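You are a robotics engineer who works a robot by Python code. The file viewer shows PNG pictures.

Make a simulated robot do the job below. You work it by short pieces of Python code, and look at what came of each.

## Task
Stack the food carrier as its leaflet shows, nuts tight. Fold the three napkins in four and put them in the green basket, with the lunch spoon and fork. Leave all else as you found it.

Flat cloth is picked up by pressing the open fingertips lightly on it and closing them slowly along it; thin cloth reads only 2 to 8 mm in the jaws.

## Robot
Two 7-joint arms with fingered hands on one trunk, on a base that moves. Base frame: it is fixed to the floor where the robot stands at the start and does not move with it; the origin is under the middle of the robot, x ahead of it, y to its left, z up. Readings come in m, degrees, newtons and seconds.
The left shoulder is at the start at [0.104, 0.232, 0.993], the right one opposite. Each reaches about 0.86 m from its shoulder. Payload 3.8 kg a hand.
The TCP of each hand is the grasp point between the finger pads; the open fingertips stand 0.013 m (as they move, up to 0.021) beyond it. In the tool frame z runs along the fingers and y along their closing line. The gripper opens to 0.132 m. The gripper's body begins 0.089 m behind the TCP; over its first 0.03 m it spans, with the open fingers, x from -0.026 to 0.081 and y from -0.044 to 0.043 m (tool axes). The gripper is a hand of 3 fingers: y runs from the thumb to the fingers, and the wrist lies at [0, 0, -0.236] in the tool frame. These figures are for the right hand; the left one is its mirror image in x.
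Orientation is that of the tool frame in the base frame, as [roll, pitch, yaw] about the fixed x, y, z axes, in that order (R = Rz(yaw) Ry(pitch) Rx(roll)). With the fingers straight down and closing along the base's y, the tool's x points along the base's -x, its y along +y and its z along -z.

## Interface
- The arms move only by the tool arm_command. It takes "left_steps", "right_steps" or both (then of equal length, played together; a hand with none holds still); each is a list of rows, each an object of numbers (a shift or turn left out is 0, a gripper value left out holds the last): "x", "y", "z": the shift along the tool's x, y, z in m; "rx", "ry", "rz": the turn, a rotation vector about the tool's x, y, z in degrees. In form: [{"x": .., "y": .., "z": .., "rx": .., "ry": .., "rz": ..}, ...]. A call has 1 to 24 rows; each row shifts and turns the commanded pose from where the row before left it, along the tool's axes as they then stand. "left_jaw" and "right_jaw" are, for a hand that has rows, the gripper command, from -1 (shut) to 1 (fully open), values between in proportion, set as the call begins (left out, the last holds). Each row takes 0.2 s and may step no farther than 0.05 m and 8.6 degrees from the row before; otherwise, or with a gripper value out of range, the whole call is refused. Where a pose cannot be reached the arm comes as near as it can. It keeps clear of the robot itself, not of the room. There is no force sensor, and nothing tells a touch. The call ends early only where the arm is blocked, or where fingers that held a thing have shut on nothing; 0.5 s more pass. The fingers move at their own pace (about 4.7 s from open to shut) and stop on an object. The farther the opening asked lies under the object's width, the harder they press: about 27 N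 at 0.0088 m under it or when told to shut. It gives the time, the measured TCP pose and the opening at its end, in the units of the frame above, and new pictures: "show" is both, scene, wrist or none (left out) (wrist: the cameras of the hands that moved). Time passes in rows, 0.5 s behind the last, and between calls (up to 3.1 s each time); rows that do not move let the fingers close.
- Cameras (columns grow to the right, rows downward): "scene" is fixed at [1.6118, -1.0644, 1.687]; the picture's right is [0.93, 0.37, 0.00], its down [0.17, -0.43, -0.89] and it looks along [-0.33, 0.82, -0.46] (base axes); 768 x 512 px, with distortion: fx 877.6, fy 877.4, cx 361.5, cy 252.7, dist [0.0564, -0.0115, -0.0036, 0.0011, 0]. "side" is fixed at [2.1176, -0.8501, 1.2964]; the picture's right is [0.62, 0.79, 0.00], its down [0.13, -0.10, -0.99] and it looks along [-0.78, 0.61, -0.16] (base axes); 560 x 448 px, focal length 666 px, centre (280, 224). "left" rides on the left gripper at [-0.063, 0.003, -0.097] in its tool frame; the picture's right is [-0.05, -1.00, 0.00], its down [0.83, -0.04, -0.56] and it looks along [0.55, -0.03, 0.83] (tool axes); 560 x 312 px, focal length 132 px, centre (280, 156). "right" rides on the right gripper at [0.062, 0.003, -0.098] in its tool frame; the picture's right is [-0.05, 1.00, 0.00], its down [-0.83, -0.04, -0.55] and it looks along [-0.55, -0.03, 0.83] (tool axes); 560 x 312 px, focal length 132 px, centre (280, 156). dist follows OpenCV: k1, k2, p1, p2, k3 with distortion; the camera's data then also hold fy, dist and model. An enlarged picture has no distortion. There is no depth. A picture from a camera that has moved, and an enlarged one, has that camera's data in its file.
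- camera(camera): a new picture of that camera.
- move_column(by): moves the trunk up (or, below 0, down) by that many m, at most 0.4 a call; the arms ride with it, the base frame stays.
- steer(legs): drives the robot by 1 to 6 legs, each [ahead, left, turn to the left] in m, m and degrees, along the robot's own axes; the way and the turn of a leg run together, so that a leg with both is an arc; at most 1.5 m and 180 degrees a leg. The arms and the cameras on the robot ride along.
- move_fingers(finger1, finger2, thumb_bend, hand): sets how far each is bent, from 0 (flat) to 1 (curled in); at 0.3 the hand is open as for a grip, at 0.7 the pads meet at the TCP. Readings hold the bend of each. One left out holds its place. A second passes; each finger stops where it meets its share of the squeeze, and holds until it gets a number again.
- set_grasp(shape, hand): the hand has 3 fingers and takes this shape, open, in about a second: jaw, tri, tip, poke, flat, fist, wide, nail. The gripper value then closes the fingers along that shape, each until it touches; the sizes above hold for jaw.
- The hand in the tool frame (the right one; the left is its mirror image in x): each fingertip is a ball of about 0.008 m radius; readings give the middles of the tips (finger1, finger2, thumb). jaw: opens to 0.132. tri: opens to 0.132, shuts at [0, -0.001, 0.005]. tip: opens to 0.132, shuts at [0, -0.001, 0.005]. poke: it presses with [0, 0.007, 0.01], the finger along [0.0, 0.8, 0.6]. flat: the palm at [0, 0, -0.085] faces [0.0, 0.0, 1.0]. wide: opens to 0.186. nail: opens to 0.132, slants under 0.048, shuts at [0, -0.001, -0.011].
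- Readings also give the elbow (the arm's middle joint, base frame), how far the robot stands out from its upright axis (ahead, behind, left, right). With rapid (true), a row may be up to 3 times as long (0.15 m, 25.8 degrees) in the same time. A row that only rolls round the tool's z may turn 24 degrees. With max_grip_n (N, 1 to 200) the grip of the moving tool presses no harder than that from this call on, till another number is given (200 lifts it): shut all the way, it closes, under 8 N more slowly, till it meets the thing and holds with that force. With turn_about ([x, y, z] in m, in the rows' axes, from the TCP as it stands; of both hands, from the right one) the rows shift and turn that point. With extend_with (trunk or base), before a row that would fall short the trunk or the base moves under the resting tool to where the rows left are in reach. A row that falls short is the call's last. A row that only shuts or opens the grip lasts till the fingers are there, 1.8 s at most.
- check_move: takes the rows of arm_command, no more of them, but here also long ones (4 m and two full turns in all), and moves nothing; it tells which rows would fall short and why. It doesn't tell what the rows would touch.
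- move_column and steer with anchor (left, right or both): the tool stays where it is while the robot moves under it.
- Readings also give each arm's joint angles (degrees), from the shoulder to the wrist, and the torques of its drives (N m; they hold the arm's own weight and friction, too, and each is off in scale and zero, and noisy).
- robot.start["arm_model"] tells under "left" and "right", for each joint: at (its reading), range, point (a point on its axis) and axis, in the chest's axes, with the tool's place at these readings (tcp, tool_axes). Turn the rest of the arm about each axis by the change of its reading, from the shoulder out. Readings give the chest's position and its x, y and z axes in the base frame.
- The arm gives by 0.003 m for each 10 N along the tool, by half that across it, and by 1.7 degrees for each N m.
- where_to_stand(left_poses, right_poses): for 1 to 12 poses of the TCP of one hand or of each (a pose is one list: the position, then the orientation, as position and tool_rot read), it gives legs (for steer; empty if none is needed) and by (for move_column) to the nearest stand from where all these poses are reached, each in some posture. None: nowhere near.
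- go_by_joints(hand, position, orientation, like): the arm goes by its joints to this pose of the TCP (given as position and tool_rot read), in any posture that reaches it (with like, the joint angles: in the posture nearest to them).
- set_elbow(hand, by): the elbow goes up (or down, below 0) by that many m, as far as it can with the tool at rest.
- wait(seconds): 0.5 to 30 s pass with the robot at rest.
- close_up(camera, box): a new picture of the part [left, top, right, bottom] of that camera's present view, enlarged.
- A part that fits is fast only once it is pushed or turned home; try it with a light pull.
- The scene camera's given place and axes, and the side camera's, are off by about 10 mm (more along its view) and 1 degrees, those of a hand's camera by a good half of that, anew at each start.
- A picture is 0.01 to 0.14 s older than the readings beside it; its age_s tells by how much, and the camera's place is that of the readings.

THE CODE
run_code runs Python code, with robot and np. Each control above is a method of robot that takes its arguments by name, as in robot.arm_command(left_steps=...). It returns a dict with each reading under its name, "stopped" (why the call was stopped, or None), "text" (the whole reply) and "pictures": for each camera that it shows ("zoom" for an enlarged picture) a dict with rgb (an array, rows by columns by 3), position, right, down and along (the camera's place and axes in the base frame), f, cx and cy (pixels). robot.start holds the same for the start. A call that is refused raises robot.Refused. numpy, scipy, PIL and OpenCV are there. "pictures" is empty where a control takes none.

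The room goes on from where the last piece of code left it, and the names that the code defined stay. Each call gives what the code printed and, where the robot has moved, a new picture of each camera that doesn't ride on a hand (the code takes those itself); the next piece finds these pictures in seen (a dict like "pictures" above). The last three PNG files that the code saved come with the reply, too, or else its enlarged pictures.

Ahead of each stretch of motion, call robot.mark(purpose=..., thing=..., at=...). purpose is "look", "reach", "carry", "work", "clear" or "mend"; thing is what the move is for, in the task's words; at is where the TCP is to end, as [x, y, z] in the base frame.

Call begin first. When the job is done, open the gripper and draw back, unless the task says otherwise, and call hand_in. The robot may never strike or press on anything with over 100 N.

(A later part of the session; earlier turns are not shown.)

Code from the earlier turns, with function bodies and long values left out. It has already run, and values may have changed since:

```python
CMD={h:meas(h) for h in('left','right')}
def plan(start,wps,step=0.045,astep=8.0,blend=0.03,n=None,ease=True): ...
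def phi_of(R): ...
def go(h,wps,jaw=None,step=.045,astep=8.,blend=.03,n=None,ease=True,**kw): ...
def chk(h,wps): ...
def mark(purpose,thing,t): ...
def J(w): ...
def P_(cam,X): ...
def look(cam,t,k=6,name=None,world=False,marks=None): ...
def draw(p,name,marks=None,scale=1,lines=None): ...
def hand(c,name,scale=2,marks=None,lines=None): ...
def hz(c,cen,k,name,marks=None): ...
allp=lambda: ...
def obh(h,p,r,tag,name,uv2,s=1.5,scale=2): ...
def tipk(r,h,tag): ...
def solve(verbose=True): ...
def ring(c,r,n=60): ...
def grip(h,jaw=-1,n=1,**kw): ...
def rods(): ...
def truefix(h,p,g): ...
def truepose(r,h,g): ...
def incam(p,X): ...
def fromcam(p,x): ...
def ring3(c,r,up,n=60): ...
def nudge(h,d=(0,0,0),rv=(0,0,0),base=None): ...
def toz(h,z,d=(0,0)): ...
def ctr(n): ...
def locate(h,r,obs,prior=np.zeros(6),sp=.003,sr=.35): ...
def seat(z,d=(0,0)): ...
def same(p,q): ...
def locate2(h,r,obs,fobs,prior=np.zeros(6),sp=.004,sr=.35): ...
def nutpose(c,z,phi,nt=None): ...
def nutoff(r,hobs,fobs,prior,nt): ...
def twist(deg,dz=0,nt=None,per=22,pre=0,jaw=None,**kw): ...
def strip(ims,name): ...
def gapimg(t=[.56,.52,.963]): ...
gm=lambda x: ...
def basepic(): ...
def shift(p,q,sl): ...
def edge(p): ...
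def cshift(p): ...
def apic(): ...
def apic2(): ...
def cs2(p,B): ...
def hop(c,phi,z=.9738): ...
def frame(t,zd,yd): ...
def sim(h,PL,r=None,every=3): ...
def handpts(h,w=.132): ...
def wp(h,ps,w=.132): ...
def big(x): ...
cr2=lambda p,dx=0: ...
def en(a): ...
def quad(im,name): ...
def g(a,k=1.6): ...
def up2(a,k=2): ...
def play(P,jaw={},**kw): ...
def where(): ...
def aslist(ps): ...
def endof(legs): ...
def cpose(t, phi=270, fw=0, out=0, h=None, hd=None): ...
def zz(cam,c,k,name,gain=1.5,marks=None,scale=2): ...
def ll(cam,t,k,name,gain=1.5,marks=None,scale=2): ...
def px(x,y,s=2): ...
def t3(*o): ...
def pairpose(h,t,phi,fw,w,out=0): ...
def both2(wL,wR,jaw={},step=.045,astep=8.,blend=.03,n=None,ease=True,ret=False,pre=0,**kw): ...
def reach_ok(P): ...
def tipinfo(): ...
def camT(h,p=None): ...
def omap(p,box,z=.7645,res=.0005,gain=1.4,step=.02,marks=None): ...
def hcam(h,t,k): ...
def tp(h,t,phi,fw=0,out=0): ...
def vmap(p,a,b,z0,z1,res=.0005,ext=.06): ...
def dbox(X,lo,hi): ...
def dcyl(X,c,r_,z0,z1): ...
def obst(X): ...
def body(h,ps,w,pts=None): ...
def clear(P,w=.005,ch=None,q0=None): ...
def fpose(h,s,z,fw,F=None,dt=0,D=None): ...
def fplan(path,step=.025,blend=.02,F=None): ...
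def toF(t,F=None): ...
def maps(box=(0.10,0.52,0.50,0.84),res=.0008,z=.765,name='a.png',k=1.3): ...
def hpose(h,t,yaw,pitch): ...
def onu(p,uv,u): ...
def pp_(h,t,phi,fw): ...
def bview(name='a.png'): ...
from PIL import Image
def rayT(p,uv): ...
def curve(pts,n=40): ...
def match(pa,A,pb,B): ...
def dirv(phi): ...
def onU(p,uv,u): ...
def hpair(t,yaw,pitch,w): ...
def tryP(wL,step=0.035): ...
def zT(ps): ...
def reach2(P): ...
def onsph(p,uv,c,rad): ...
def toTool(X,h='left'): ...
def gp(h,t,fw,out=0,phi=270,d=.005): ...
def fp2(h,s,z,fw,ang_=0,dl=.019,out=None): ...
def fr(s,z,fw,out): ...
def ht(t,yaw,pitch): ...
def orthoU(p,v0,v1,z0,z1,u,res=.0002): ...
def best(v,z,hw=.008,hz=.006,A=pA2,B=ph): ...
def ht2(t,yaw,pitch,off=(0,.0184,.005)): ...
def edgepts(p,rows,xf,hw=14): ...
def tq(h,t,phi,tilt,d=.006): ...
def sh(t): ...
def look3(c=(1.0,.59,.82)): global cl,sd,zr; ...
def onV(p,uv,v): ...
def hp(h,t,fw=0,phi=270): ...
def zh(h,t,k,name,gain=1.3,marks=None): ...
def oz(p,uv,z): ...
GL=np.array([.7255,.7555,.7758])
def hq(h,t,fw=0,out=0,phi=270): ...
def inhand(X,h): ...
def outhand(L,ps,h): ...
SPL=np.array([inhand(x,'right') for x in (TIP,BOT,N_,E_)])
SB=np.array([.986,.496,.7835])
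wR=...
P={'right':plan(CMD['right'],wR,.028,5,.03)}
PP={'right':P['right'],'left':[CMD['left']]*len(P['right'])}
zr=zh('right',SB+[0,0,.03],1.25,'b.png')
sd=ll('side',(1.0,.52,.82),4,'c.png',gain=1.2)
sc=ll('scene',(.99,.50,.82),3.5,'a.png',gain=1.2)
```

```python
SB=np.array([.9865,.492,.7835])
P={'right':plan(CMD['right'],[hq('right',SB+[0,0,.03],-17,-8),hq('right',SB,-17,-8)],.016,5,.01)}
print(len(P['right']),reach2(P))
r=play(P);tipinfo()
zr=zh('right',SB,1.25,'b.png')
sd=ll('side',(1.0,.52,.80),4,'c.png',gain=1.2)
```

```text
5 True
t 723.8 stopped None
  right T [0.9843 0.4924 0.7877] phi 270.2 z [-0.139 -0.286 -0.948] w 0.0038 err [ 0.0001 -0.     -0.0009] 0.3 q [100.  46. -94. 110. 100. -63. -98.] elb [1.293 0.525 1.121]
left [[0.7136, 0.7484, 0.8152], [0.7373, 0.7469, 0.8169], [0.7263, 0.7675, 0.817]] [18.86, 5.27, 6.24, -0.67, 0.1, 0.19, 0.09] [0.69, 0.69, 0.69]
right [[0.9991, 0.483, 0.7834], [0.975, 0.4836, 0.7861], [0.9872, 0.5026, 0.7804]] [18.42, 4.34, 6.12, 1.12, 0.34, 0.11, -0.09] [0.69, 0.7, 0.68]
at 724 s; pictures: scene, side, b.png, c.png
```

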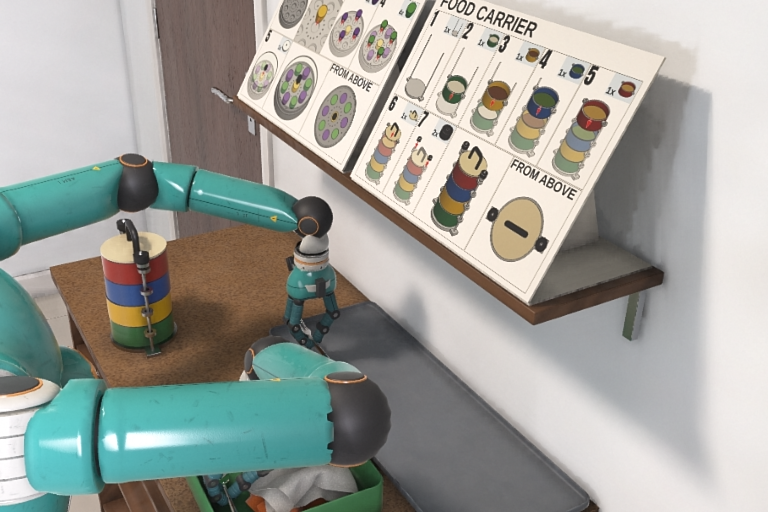

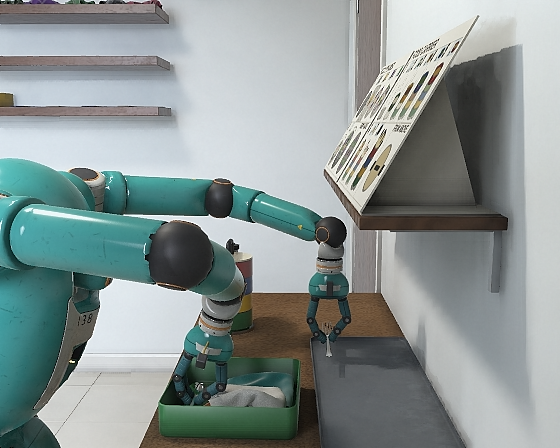

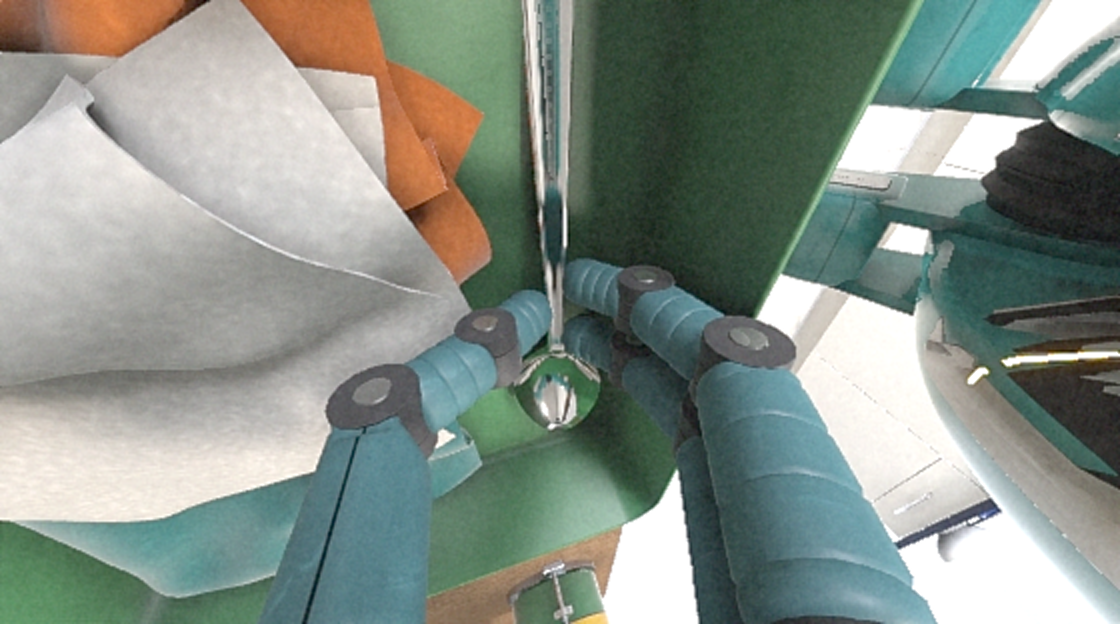

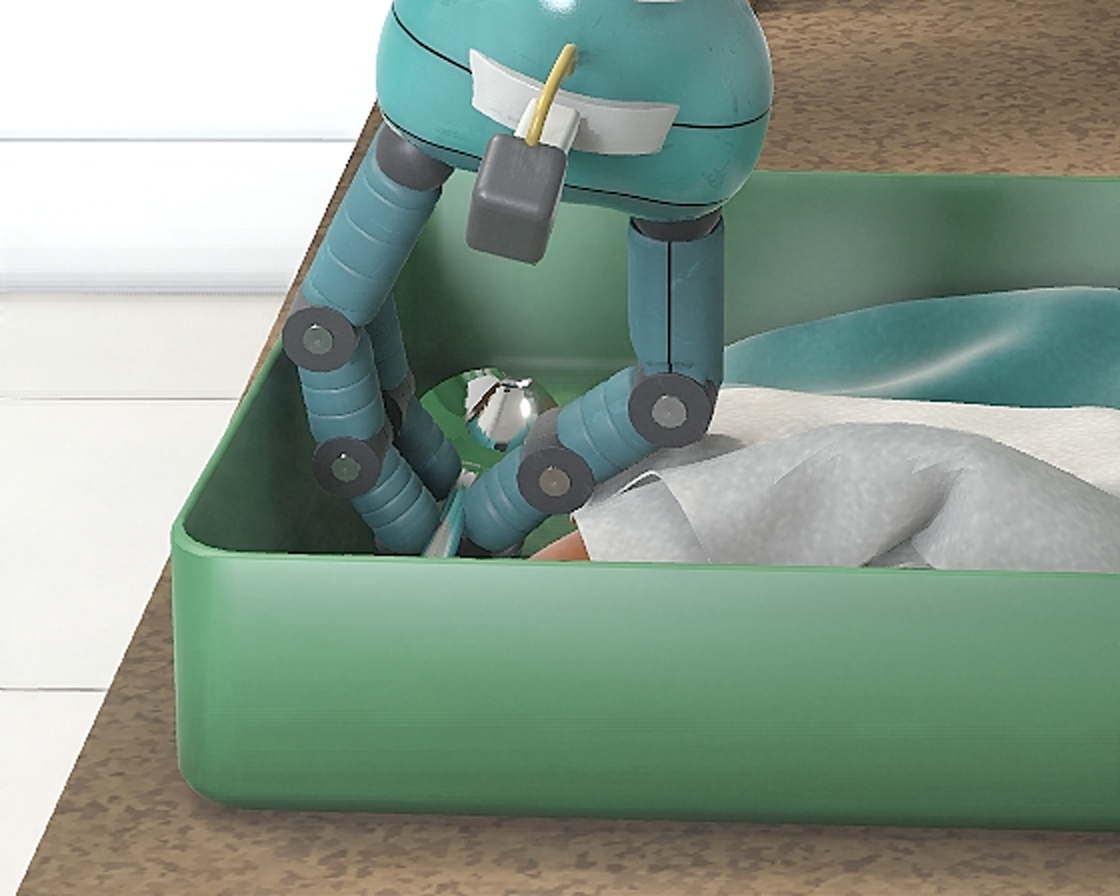

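```python
mark('clear','spoon',SB+[.03,.02,.10])
P={'right':[hq('right',SB+[0,.001,-.0005],-17,-8)]*3+plan(CMD['right'],[hq('right',SB+[0,.002,.015],-17,-8),hq('right',SB+[.005,.008,.05],-15,-7),hq('right',SB+[.03,.02,.095],-10,-5)],.022,5,.012)}
print(len(P['right']),reach2(P));clear(P,.014)
r=play(P,{'right':J(.014)});tipinfo()
zr=zh('right',SB,1.8,'b.png')
sd=ll('side',(1.0,.54,.80),3.6,'c.png',gain=1.2)
Image.fromarray(np.array(omap(camT('right'),(.86,1.13,.43,.70),.775,.0003,1.2,.02))).save('a.png')
```

```text
9 True
right {'basket': (0.001, 0, 3)} ik 0.0002 q [100, 45, -93, 110, 100, -71, -98] [111, 54, -89, 118, 104, -63, -95]
t 725.9 stopped None
  right T [1.0145 0.5115 0.8834] phi 269.9 z [-0.089 -0.177 -0.98 ] w 0.0149 err [ 0.0006 -0.0004 -0.0004] 0.3 q [112.  54. -90. 118. 105. -70. -96.] elb [1.321 0.51  1.195]
left [[0.7141, 0.7482, 0.8146], [0.7378, 0.7466, 0.8163], [0.7267, 0.7672, 0.8164]] [19.79, 5.95, 6.79, -0.25, 0.07, 0.25, 0.19] [0.69, 0.69, 0.69]
right [[1.0295, 0.4965, 0.8797], [1.0054, 0.4975, 0.8823], [1.0167, 0.527, 0.8763]] [17.69, 3.76, 6.44, -1.09, 0.25, 0.06, -0.08] [0.66, 0.66, 0.65]
at 726 s; pictures: scene, side, b.png, c.png, a.png
```

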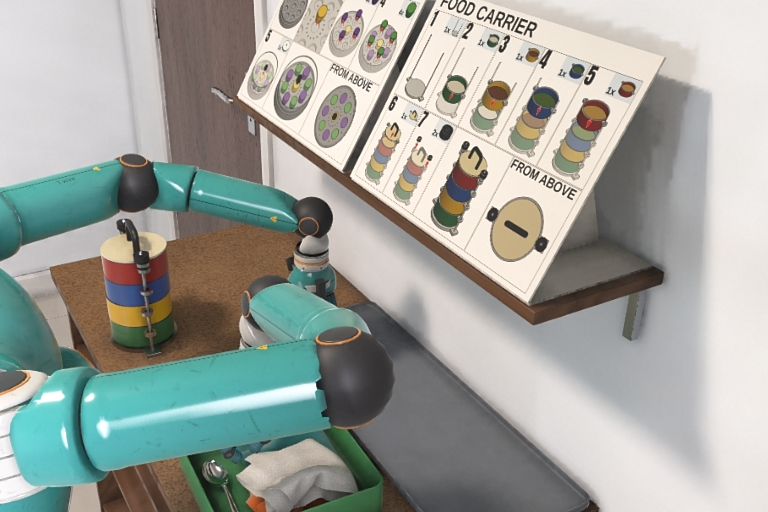

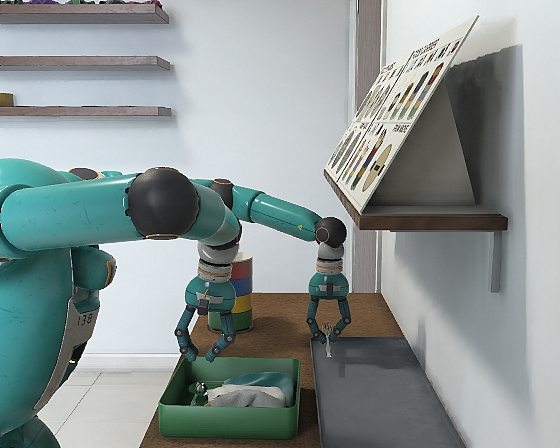

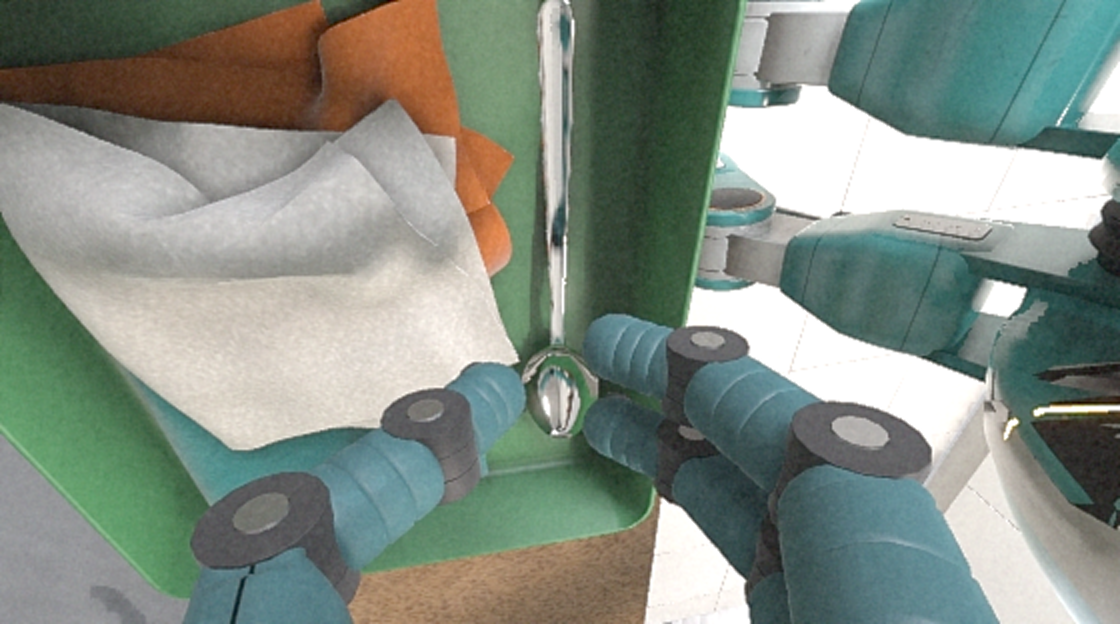

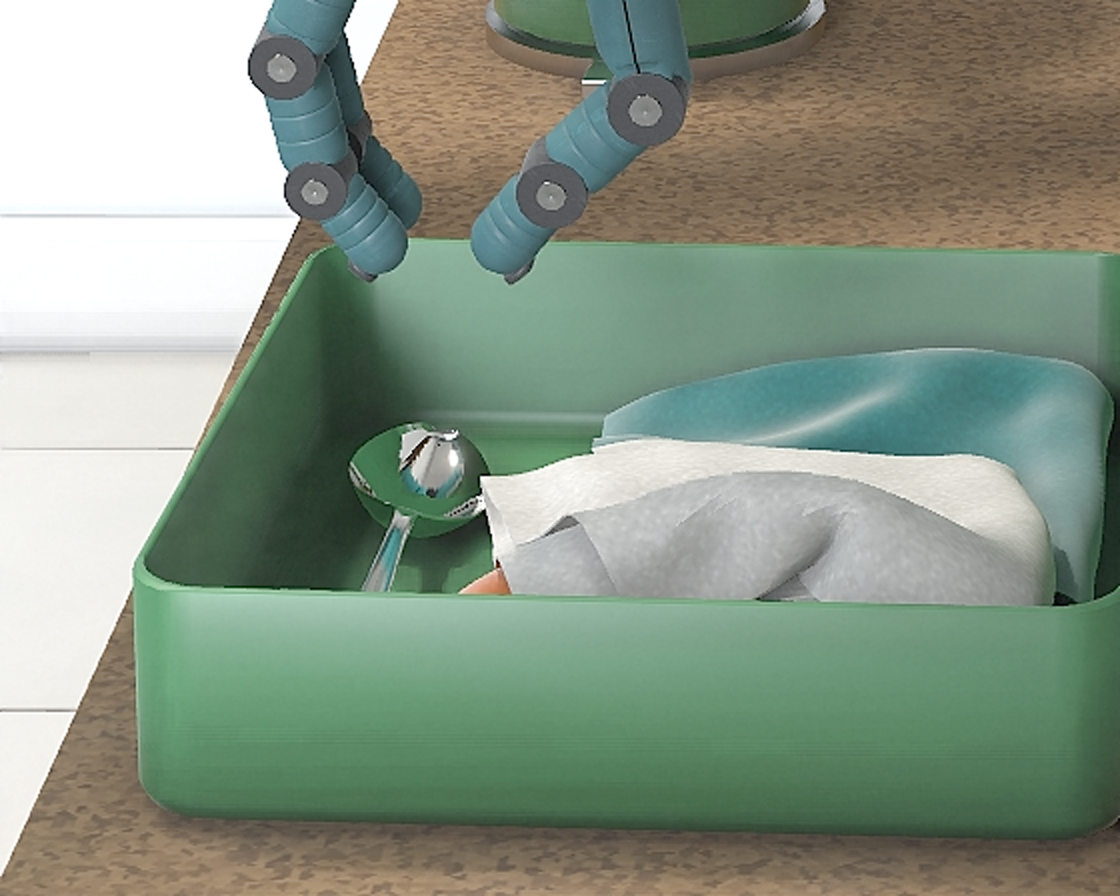

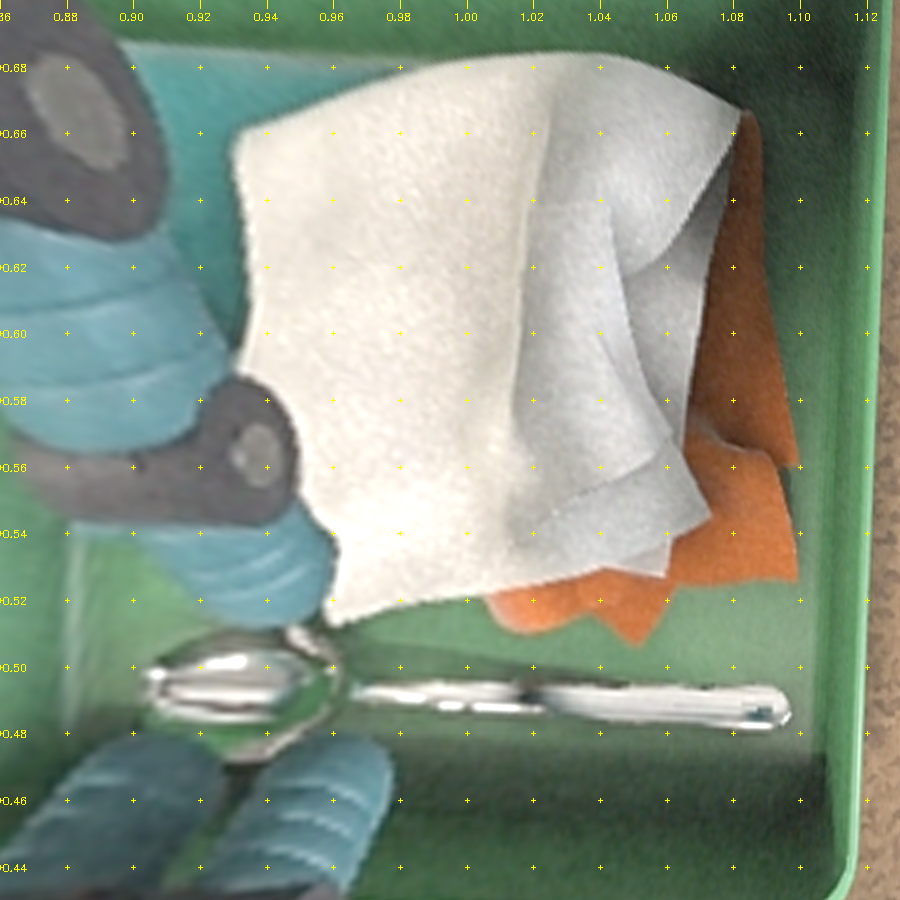

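```python
zl=zh('left',GL+[0,0,.04],1.6,'a.png')
sdf=ll('side',(.76,.757,.815),6,'b.png',gain=1.2)
scf=ll('scene',(.73,.757,.815),6,'c.png',gain=1.2)
FB=np.array([.994,.494,.793])
wL=[hq('left',(.733,.727,.852),0),hq('left',(.785,.62,.88),-5),hq('left',(.91,.52,.882),-13,-2),hq('left',FB+[0,0,.052],-17,-4)]
wR=[hq('right',(1.10,.515,.96),-3,-2,268),hq('right',(1.235,.52,1.03),6,0,264)]
n=15
PL=plan(CMD['left'],wL,n=n,blend=.04);PR=plan(CMD['right'],wR,n=10,blend=.04)
P={'left':PL,'right':PR+[PR[-1]]*(n-10)}
print(len(plan(CMD['left'],wL,.032,6,.04)),reach2(P));clear(P,{'left':.005,'right':.06})
clear({'left':[hq('left',FB,-17,-4)]},.014)
```

```text
15 True
left {'shelf': (0.042, 1, 24), 'basket': (0.028, 14, 0)} ik 0.0 q [97, 28, -82, 69, -87, 79, 37] [105, 61, -79, 107, -77, 87, 87]
right {'basket': (0.064, 0, 0)} ik 0.0 q [113, 57, -90, 120, 105, -88, -114] [125, 99, -84, 133, 110, -71, -95]
hands 0.172
left {'basket': (0.003, 0, 2)} ik 0.0 q [99, 25, -83, 92, -83, 84, 86] [99, 25, -83, 92, -83, 84, 86]
at 726 s; pictures: scene, side, a.png, b.png, c.png
```

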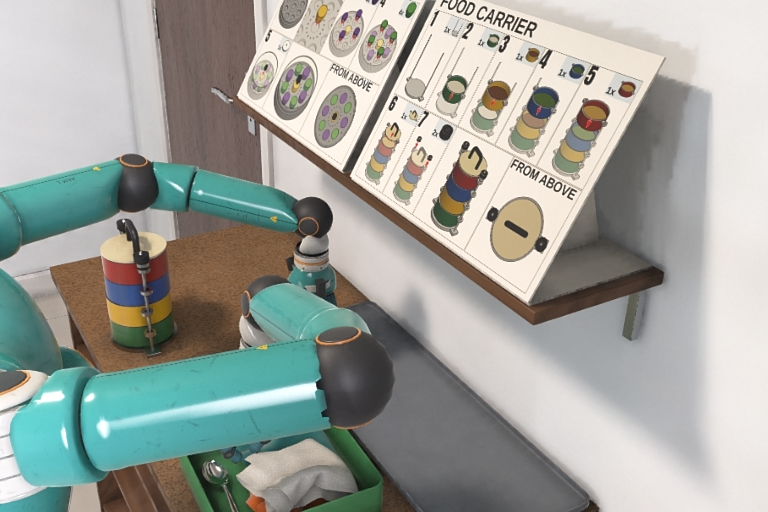

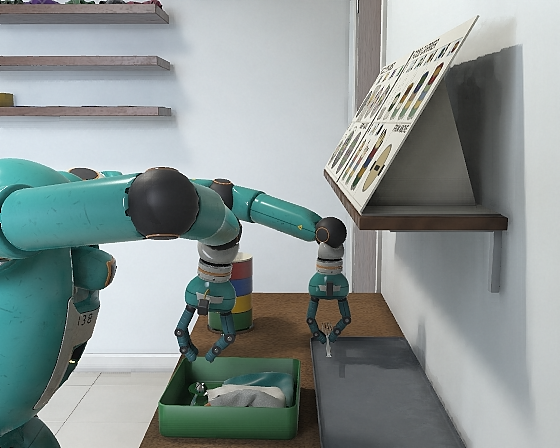

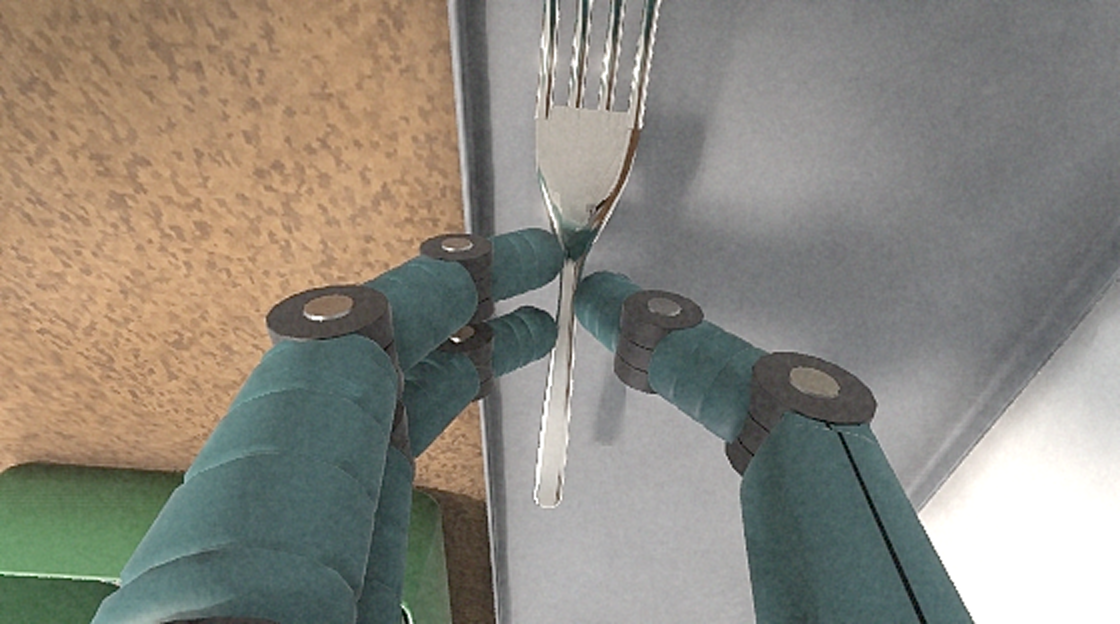

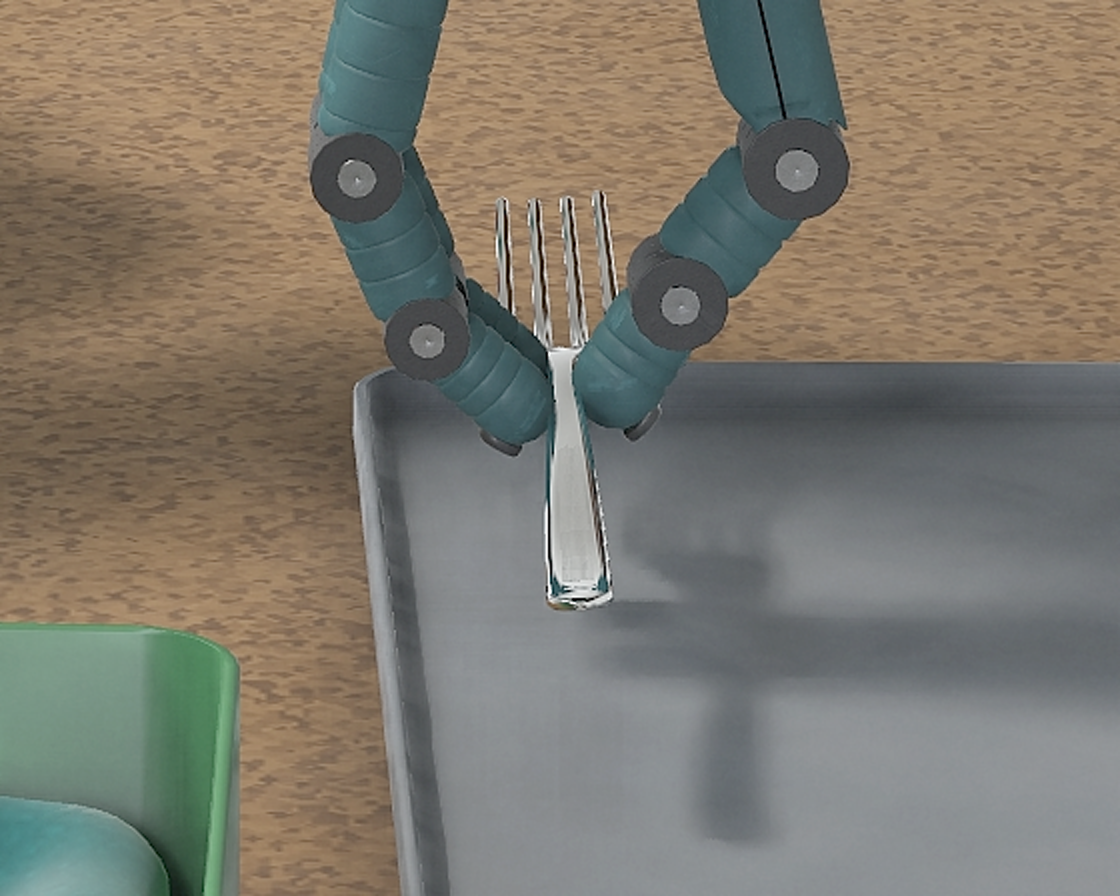

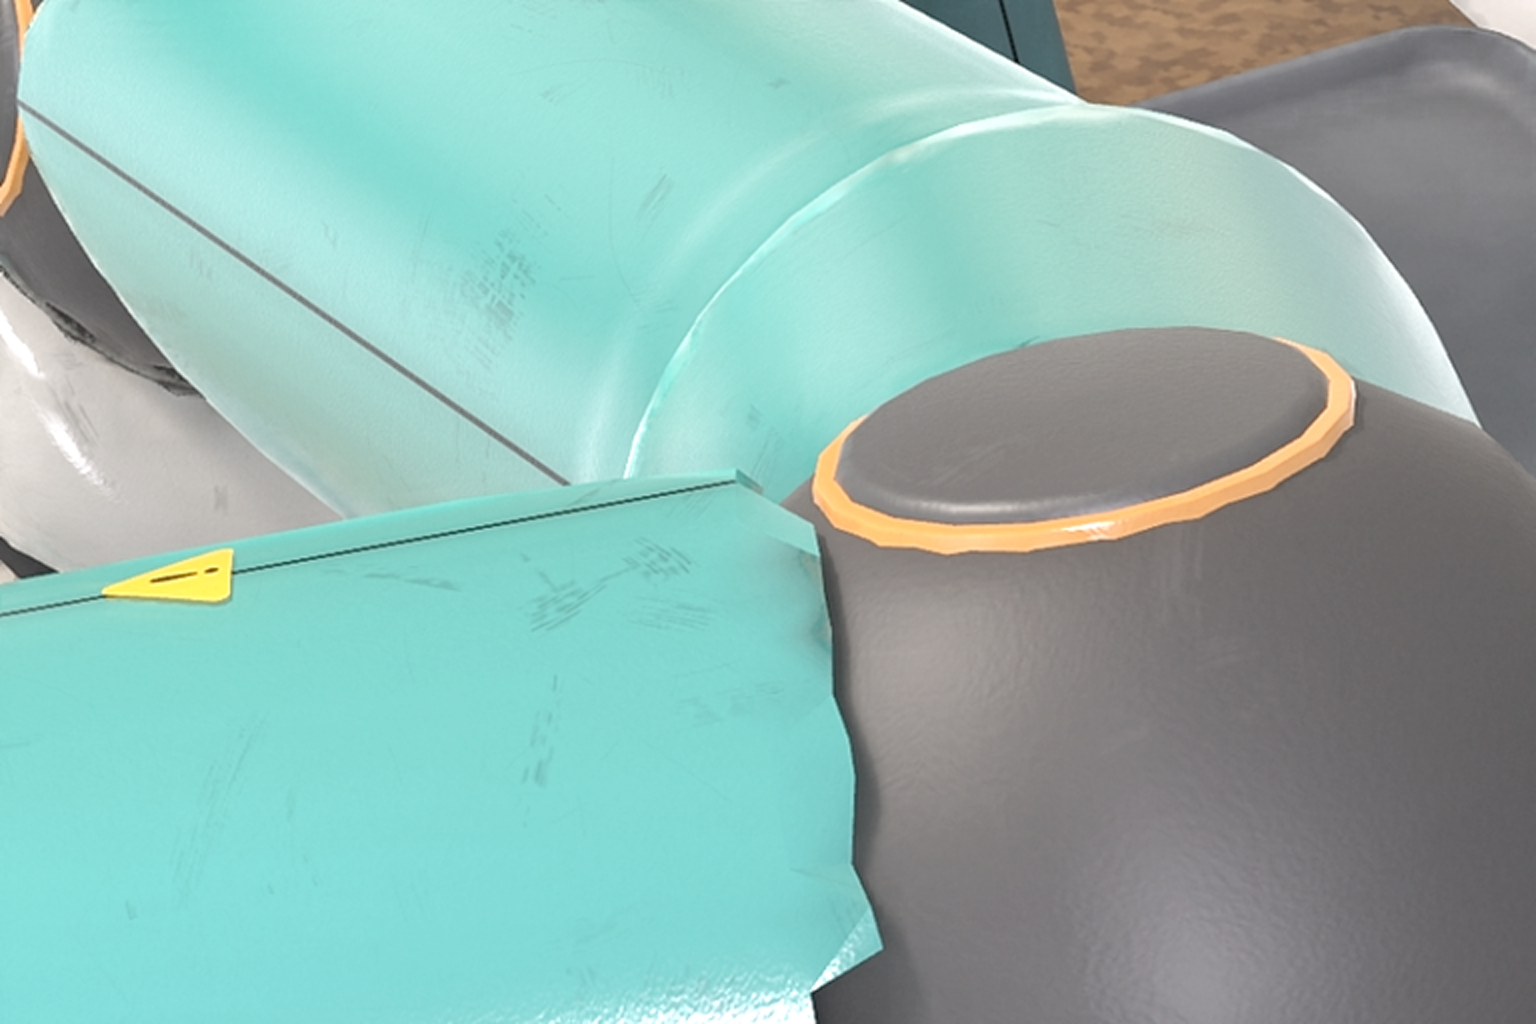

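```python
mark('carry','fork',FB+[0,0,.005])
r=play(P,{'right':1});tipinfo()
zl=zh('left',FB+[0,0,.03],1.25,'a.png')
zr=zh('right',FB+[0,.02,.02],4,'b.png')
sd=ll('side',(1.0,.52,.82),4,'c.png',gain=1.2)
```

```text
t 729.4 stopped None
  left T [0.9893 0.5016 0.8479] phi 269.7 z [-0.069 -0.291 -0.954] w 0.003 err [-0.001   0.0001 -0.0004] 0.3 q [105.  28. -82.  96. -77.  86.  87.] elb [0.713 0.539 1.118]
  right T [1.2321 0.5191 1.0352] phi 264.0 z [ 0.014  0.102 -0.995] w 0.1318 err [ 0.0002  0.0007 -0.0002] 0.2 q [ 124.   99.  -83.  132.  110.  -89. -114.] elb [1.474 0.324 1.253]
left [[0.981, 0.4861, 0.8467], [1.0047, 0.4846, 0.8471], [0.9938, 0.5047, 0.8423]] [16.48, 3.33, 7.24, 0.4, 0.3, 0.17, 0.14] [0.69, 0.69, 0.69]
right [[1.2393, 0.4458, 1.0215], [1.2155, 0.4484, 1.0221], [1.2431, 0.5956, 1.0387]] [9.35, 0.26, 5.4, -3.08, -0.01, 0.16, -0.14] [0.3, 0.3, 0.29]
at 729 s; pictures: scene, side, a.png, b.png, c.png
```

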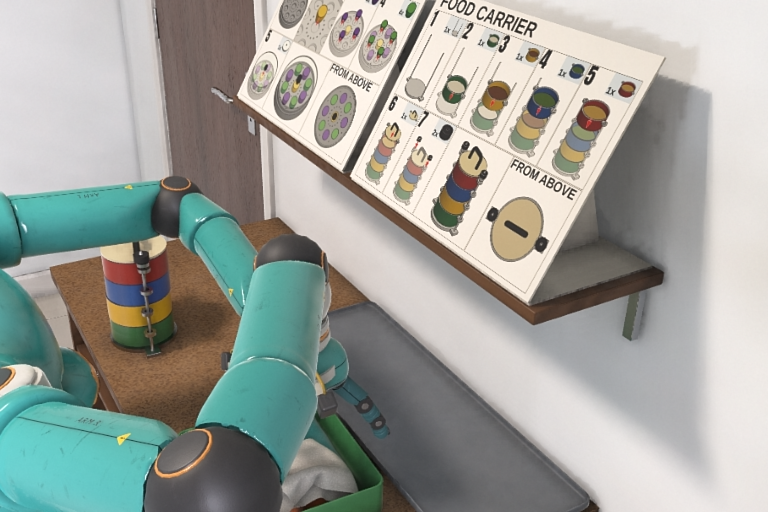

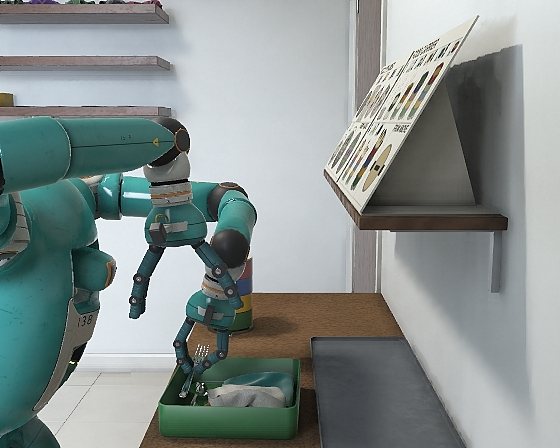

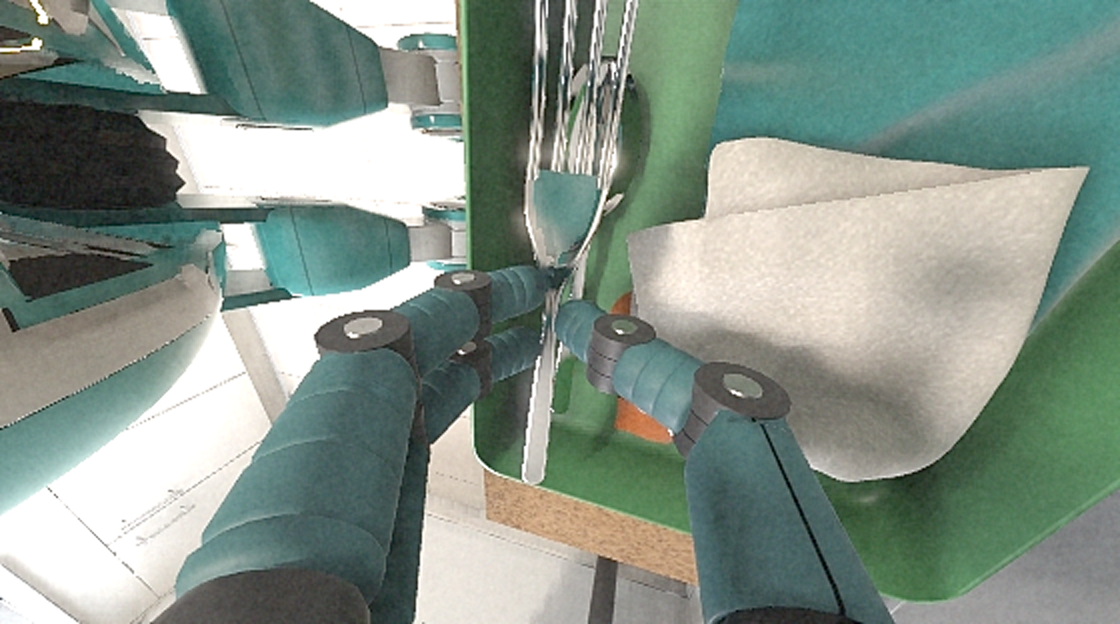

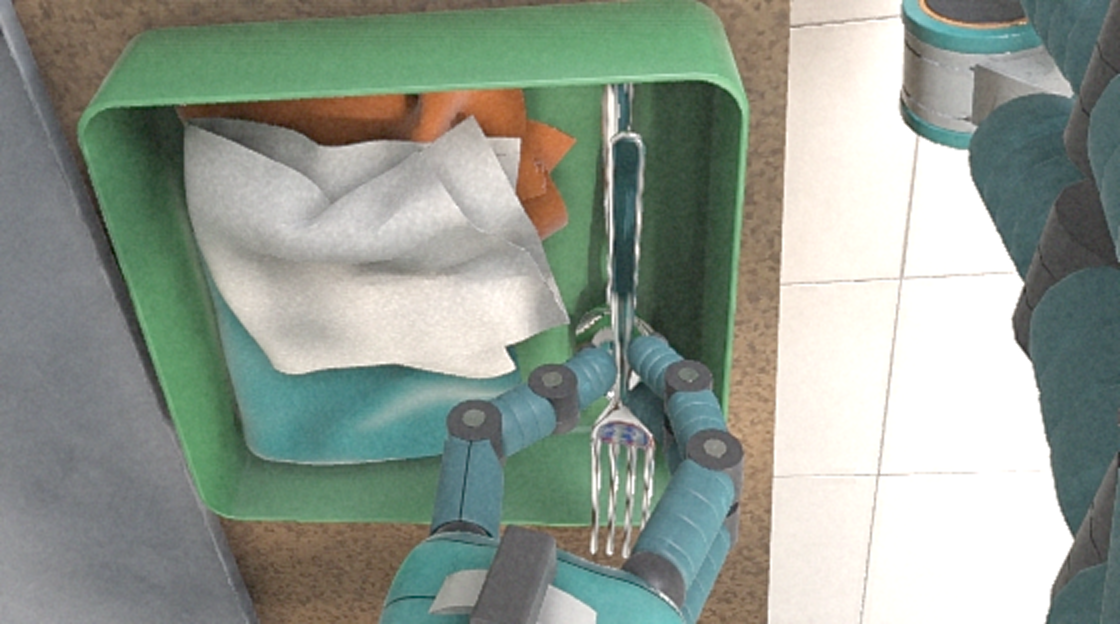

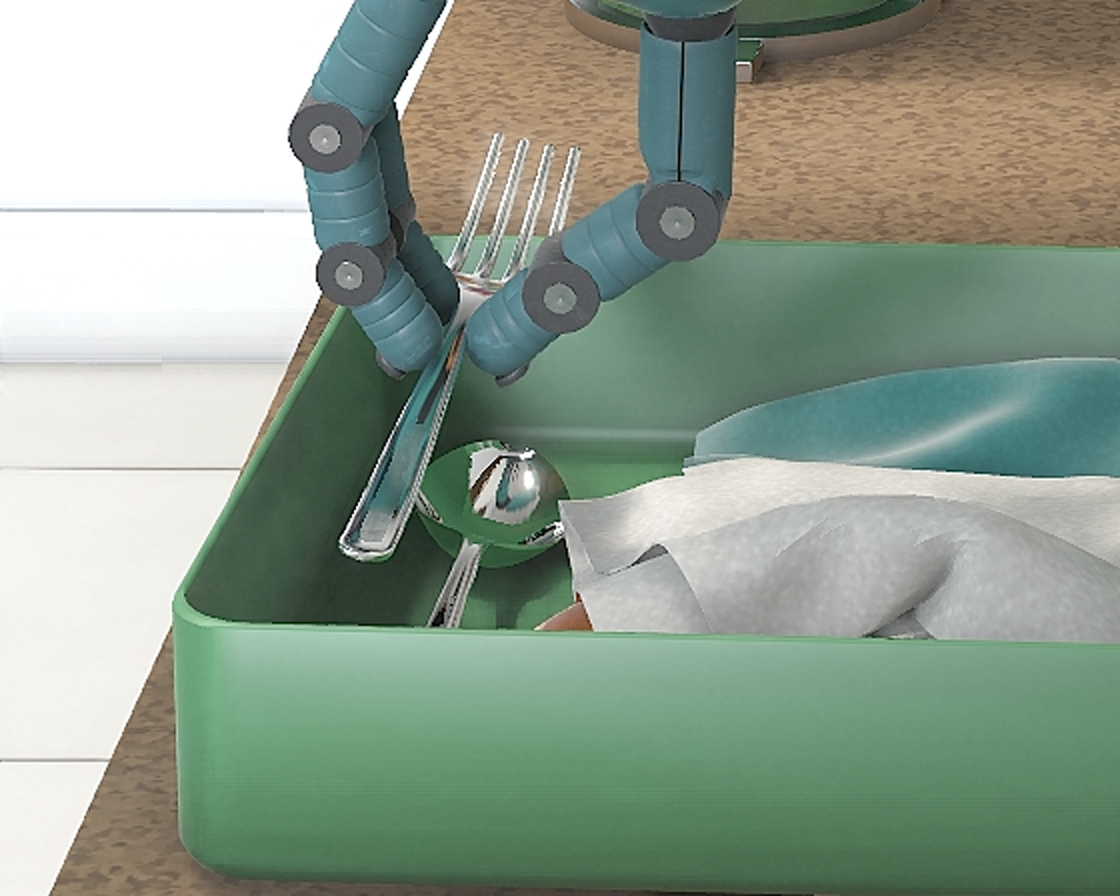

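```python
print('end',end=' ');t3((sd,px(365,556)),(zr,px(626,133)))
print('end L',end=' ');t3((sd,px(365,556)),(zl,px(533,483)))
print('tine near',end=' ');t3((sd,px(499,134)),(zr,px(643,555)))
print('tine far',end=' ');t3((sd,px(577,148)),(zr,px(594,553)))
print('thumb',end=' ');t3((sd,px(496,341)),(zr,px(594,365)))
print('root',end=' ');t3((sd,px(492,281)),(zr,px(623,446)))
print('mid joint',end=' ');t3((sd,px(324,139)),(zr,px(716,451)))
print('spoon neck',end=' ');t3((sd,px(473,543)),(zr,px(613,305)))
print('spoon tip',onU(sd,px(520,453),.906).round(4),'neck',onU(sd,px(473,543),.966).round(4))
```

```text
end [1.0927 0.4876 0.8331] [0.002, 0.002]
end L [1.0907 0.4887 0.8328] [0.0006, 0.0006]
tine near [0.9025 0.4909 0.8614] [0.0025, 0.0025]
tine far [0.8956 0.5101 0.8555] [0.0019, 0.0019]
thumb [0.9949 0.5035 0.8437] [0.0014, 0.0014]
root [0.9418 0.4948 0.8382] [0.0017, 0.0017]
mid joint [1.0123 0.4673 0.8987] [0.0015, 0.0015]
spoon neck [0.967  0.4932 0.7821] [0.0011, 0.0011]
spoon tip [0.906  0.4975 0.7801] neck [0.966  0.4941 0.7821]
at 729 s; pictures: none, as the robot has not moved
```

```python
FB=np.array([.995,.4955,.7885])
P={'left':plan(CMD['left'],[hq('left',FB+[0,0,.028],-17,-5),hq('left',FB,-17,-6)],.015,5,.01)}
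print(len(P['left']),reach2(P));clear(P,.014)
r=play(P);tipinfo()
zl=zh('left',FB,1.25,'a.png')
zr=zh('right',FB+[0,.02,.0],5,'b.png')
sd=ll('side',(1.0,.51,.80),5,'c.png',gain=1.2)
```

```text
5 True
left {'basket': (0.005, 4, 2)} ik 0.0001 q [101, 24, -86, 90, -81, 84, 85] [104, 27, -82, 95, -77, 86, 87]
t 730.8 stopped None
  left T [0.9907 0.5029 0.7916] phi 270.0 z [-0.102 -0.291 -0.951] w 0.003 err [-0.0008 -0.0001 -0.0002] 0.2 q [101.  24. -86.  91. -81.  84.  85.] elb [0.727 0.536 1.087]
left [[0.9823, 0.4875, 0.7908], [1.006, 0.4858, 0.7904], [0.995, 0.506, 0.786]] [16.55, 3.55, 6.96, 0.67, 0.32, 0.22, 0.09] [0.69, 0.69, 0.69]
right [[1.2394, 0.4457, 1.0214], [1.2155, 0.4484, 1.022], [1.2434, 0.5955, 1.0386]] [9.76, -0.23, 5.46, -3.19, -0.07, 0.1, -0.08] [0.3, 0.3, 0.29]
at 731 s; pictures: scene, side, a.png, b.png, c.png
```

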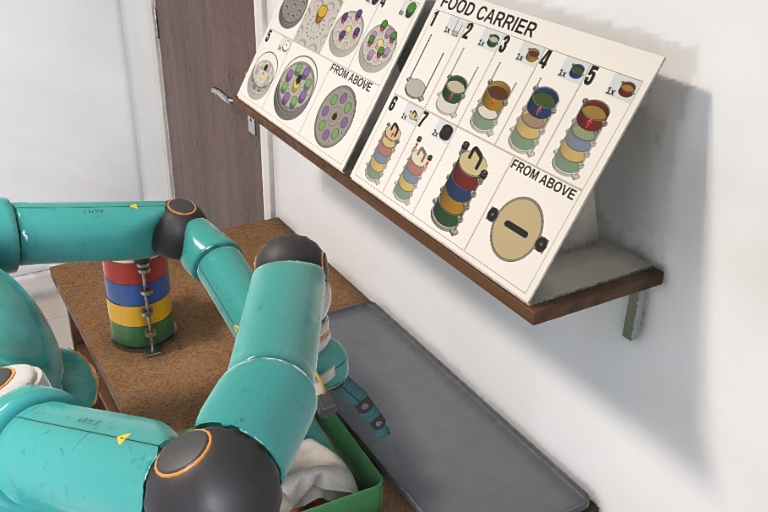

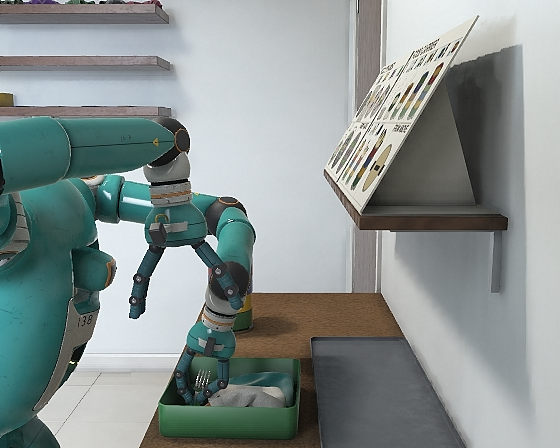

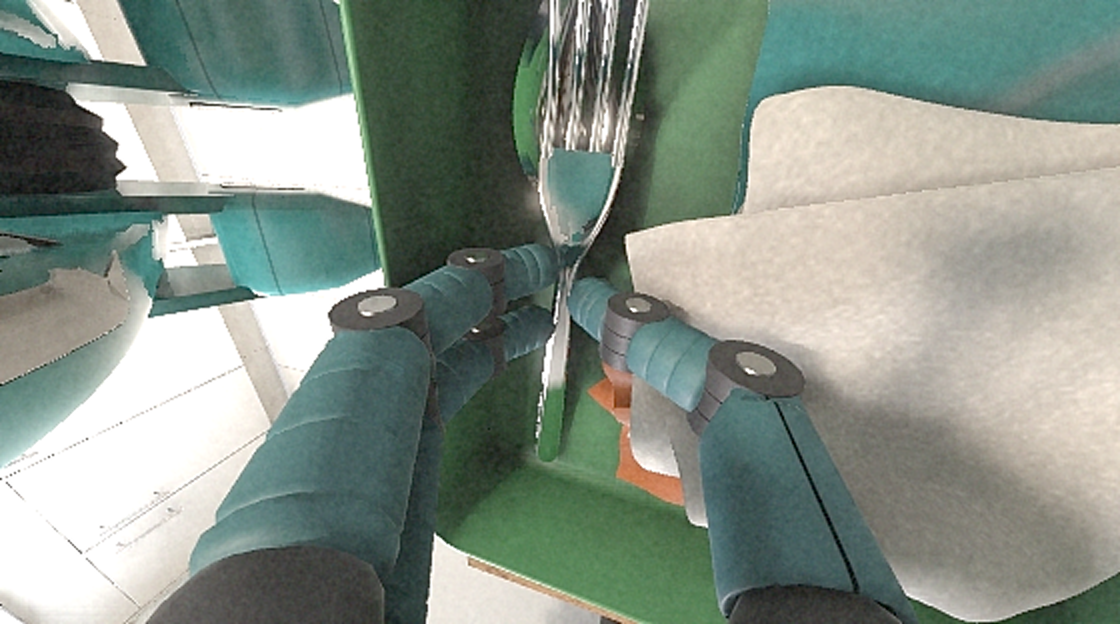

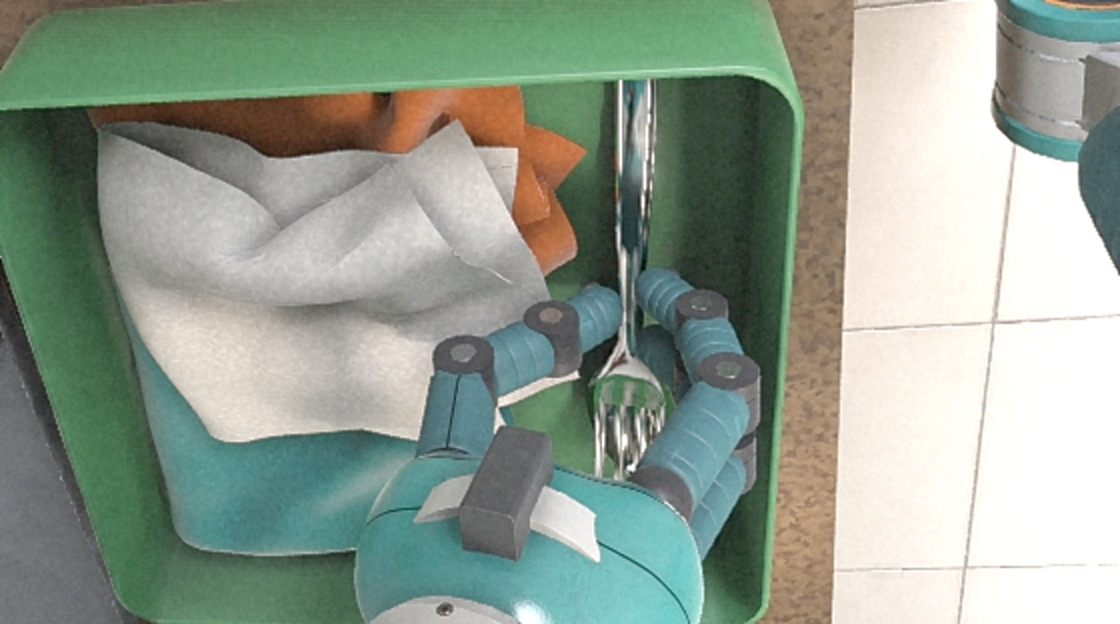

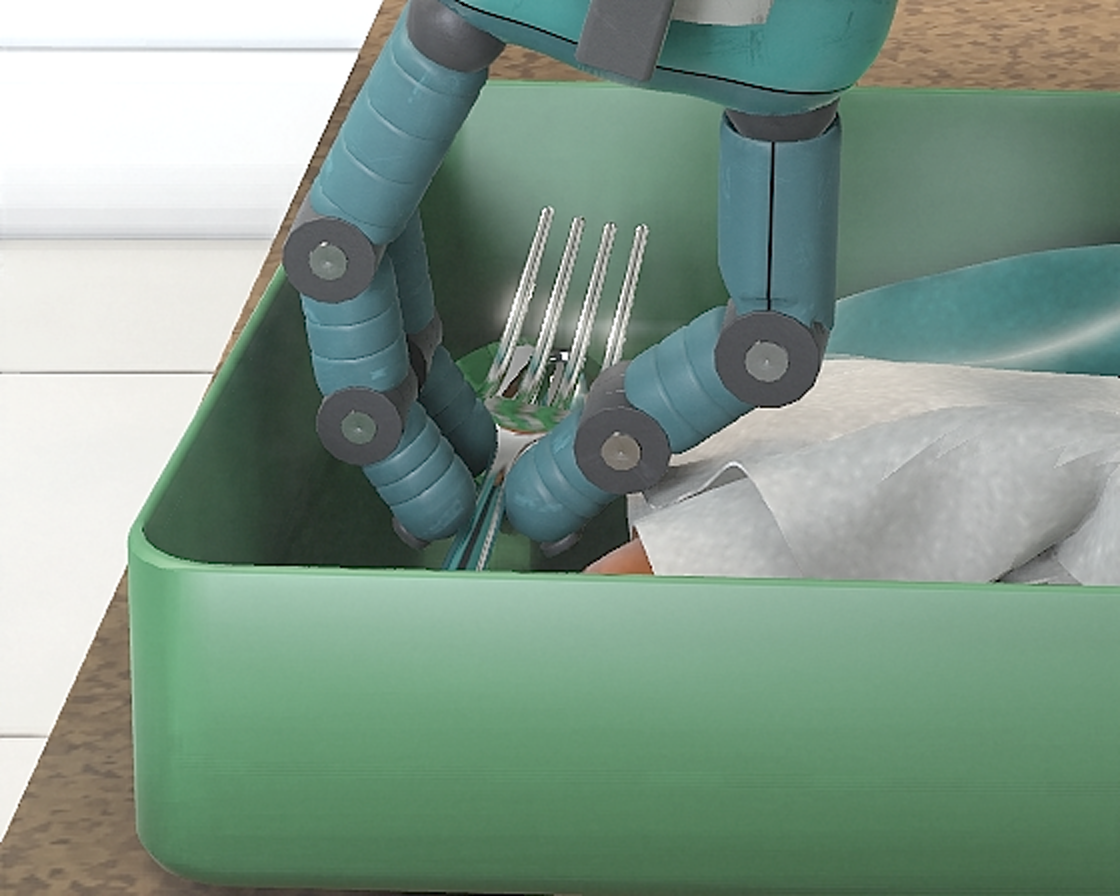

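```python
mark('clear','fork',FB+[-.02,.02,.09])
P={'left':[hq('left',FB+[0,.001,-.0005],-17,-6)]*3+plan(CMD['left'],[hq('left',FB+[0,.002,.015],-17,-6),hq('left',FB+[-.003,.008,.05],-15,-5),hq('left',FB+[-.025,.02,.09],-10,-3)],.022,5,.012)}
print(len(P['left']),reach2(P));clear(P,.014)
r=play(P,{'left':J(.014)});tipinfo()
Image.fromarray(np.array(omap(camT('left'),(.86,1.13,.43,.70),.78,.0003,1.2,.02))).save('a.png')
zr=zh('right',(.99,.56,.79),4.6,'b.png')
sd=ll('side',(1.0,.54,.80),3.6,'c.png',gain=1.2)
```

```text
9 True
left {'basket': (0.006, 2, 2)} ik 0.0001 q [101, 24, -86, 90, -81, 84, 85] [108, 34, -80, 103, -79, 86, 90]
t 733.0 stopped None
  left T [0.9655 0.5223 0.8826] phi 269.8 z [-0.052 -0.173 -0.984] w 0.0143 err [-0.0007 -0.0001  0.0007] 0.2 q [108.  34. -81. 103. -79.  86.  89.] elb [0.682 0.537 1.152]
left [[0.9582, 0.5007, 0.8818], [0.9809, 0.5002, 0.881], [0.9694, 0.5311, 0.8774]] [16.98, 3.34, 7.18, -0.32, 0.38, 0.34, 0.19] [0.66, 0.66, 0.66]
right [[1.2393, 0.4457, 1.0211], [1.2154, 0.4483, 1.0218], [1.2432, 0.5955, 1.0381]] [9.97, 0.02, 5.69, -2.97, -0.07, 0.03, -0.02] [0.3, 0.3, 0.29]
at 733 s; pictures: scene, side, a.png, b.png, c.png
```

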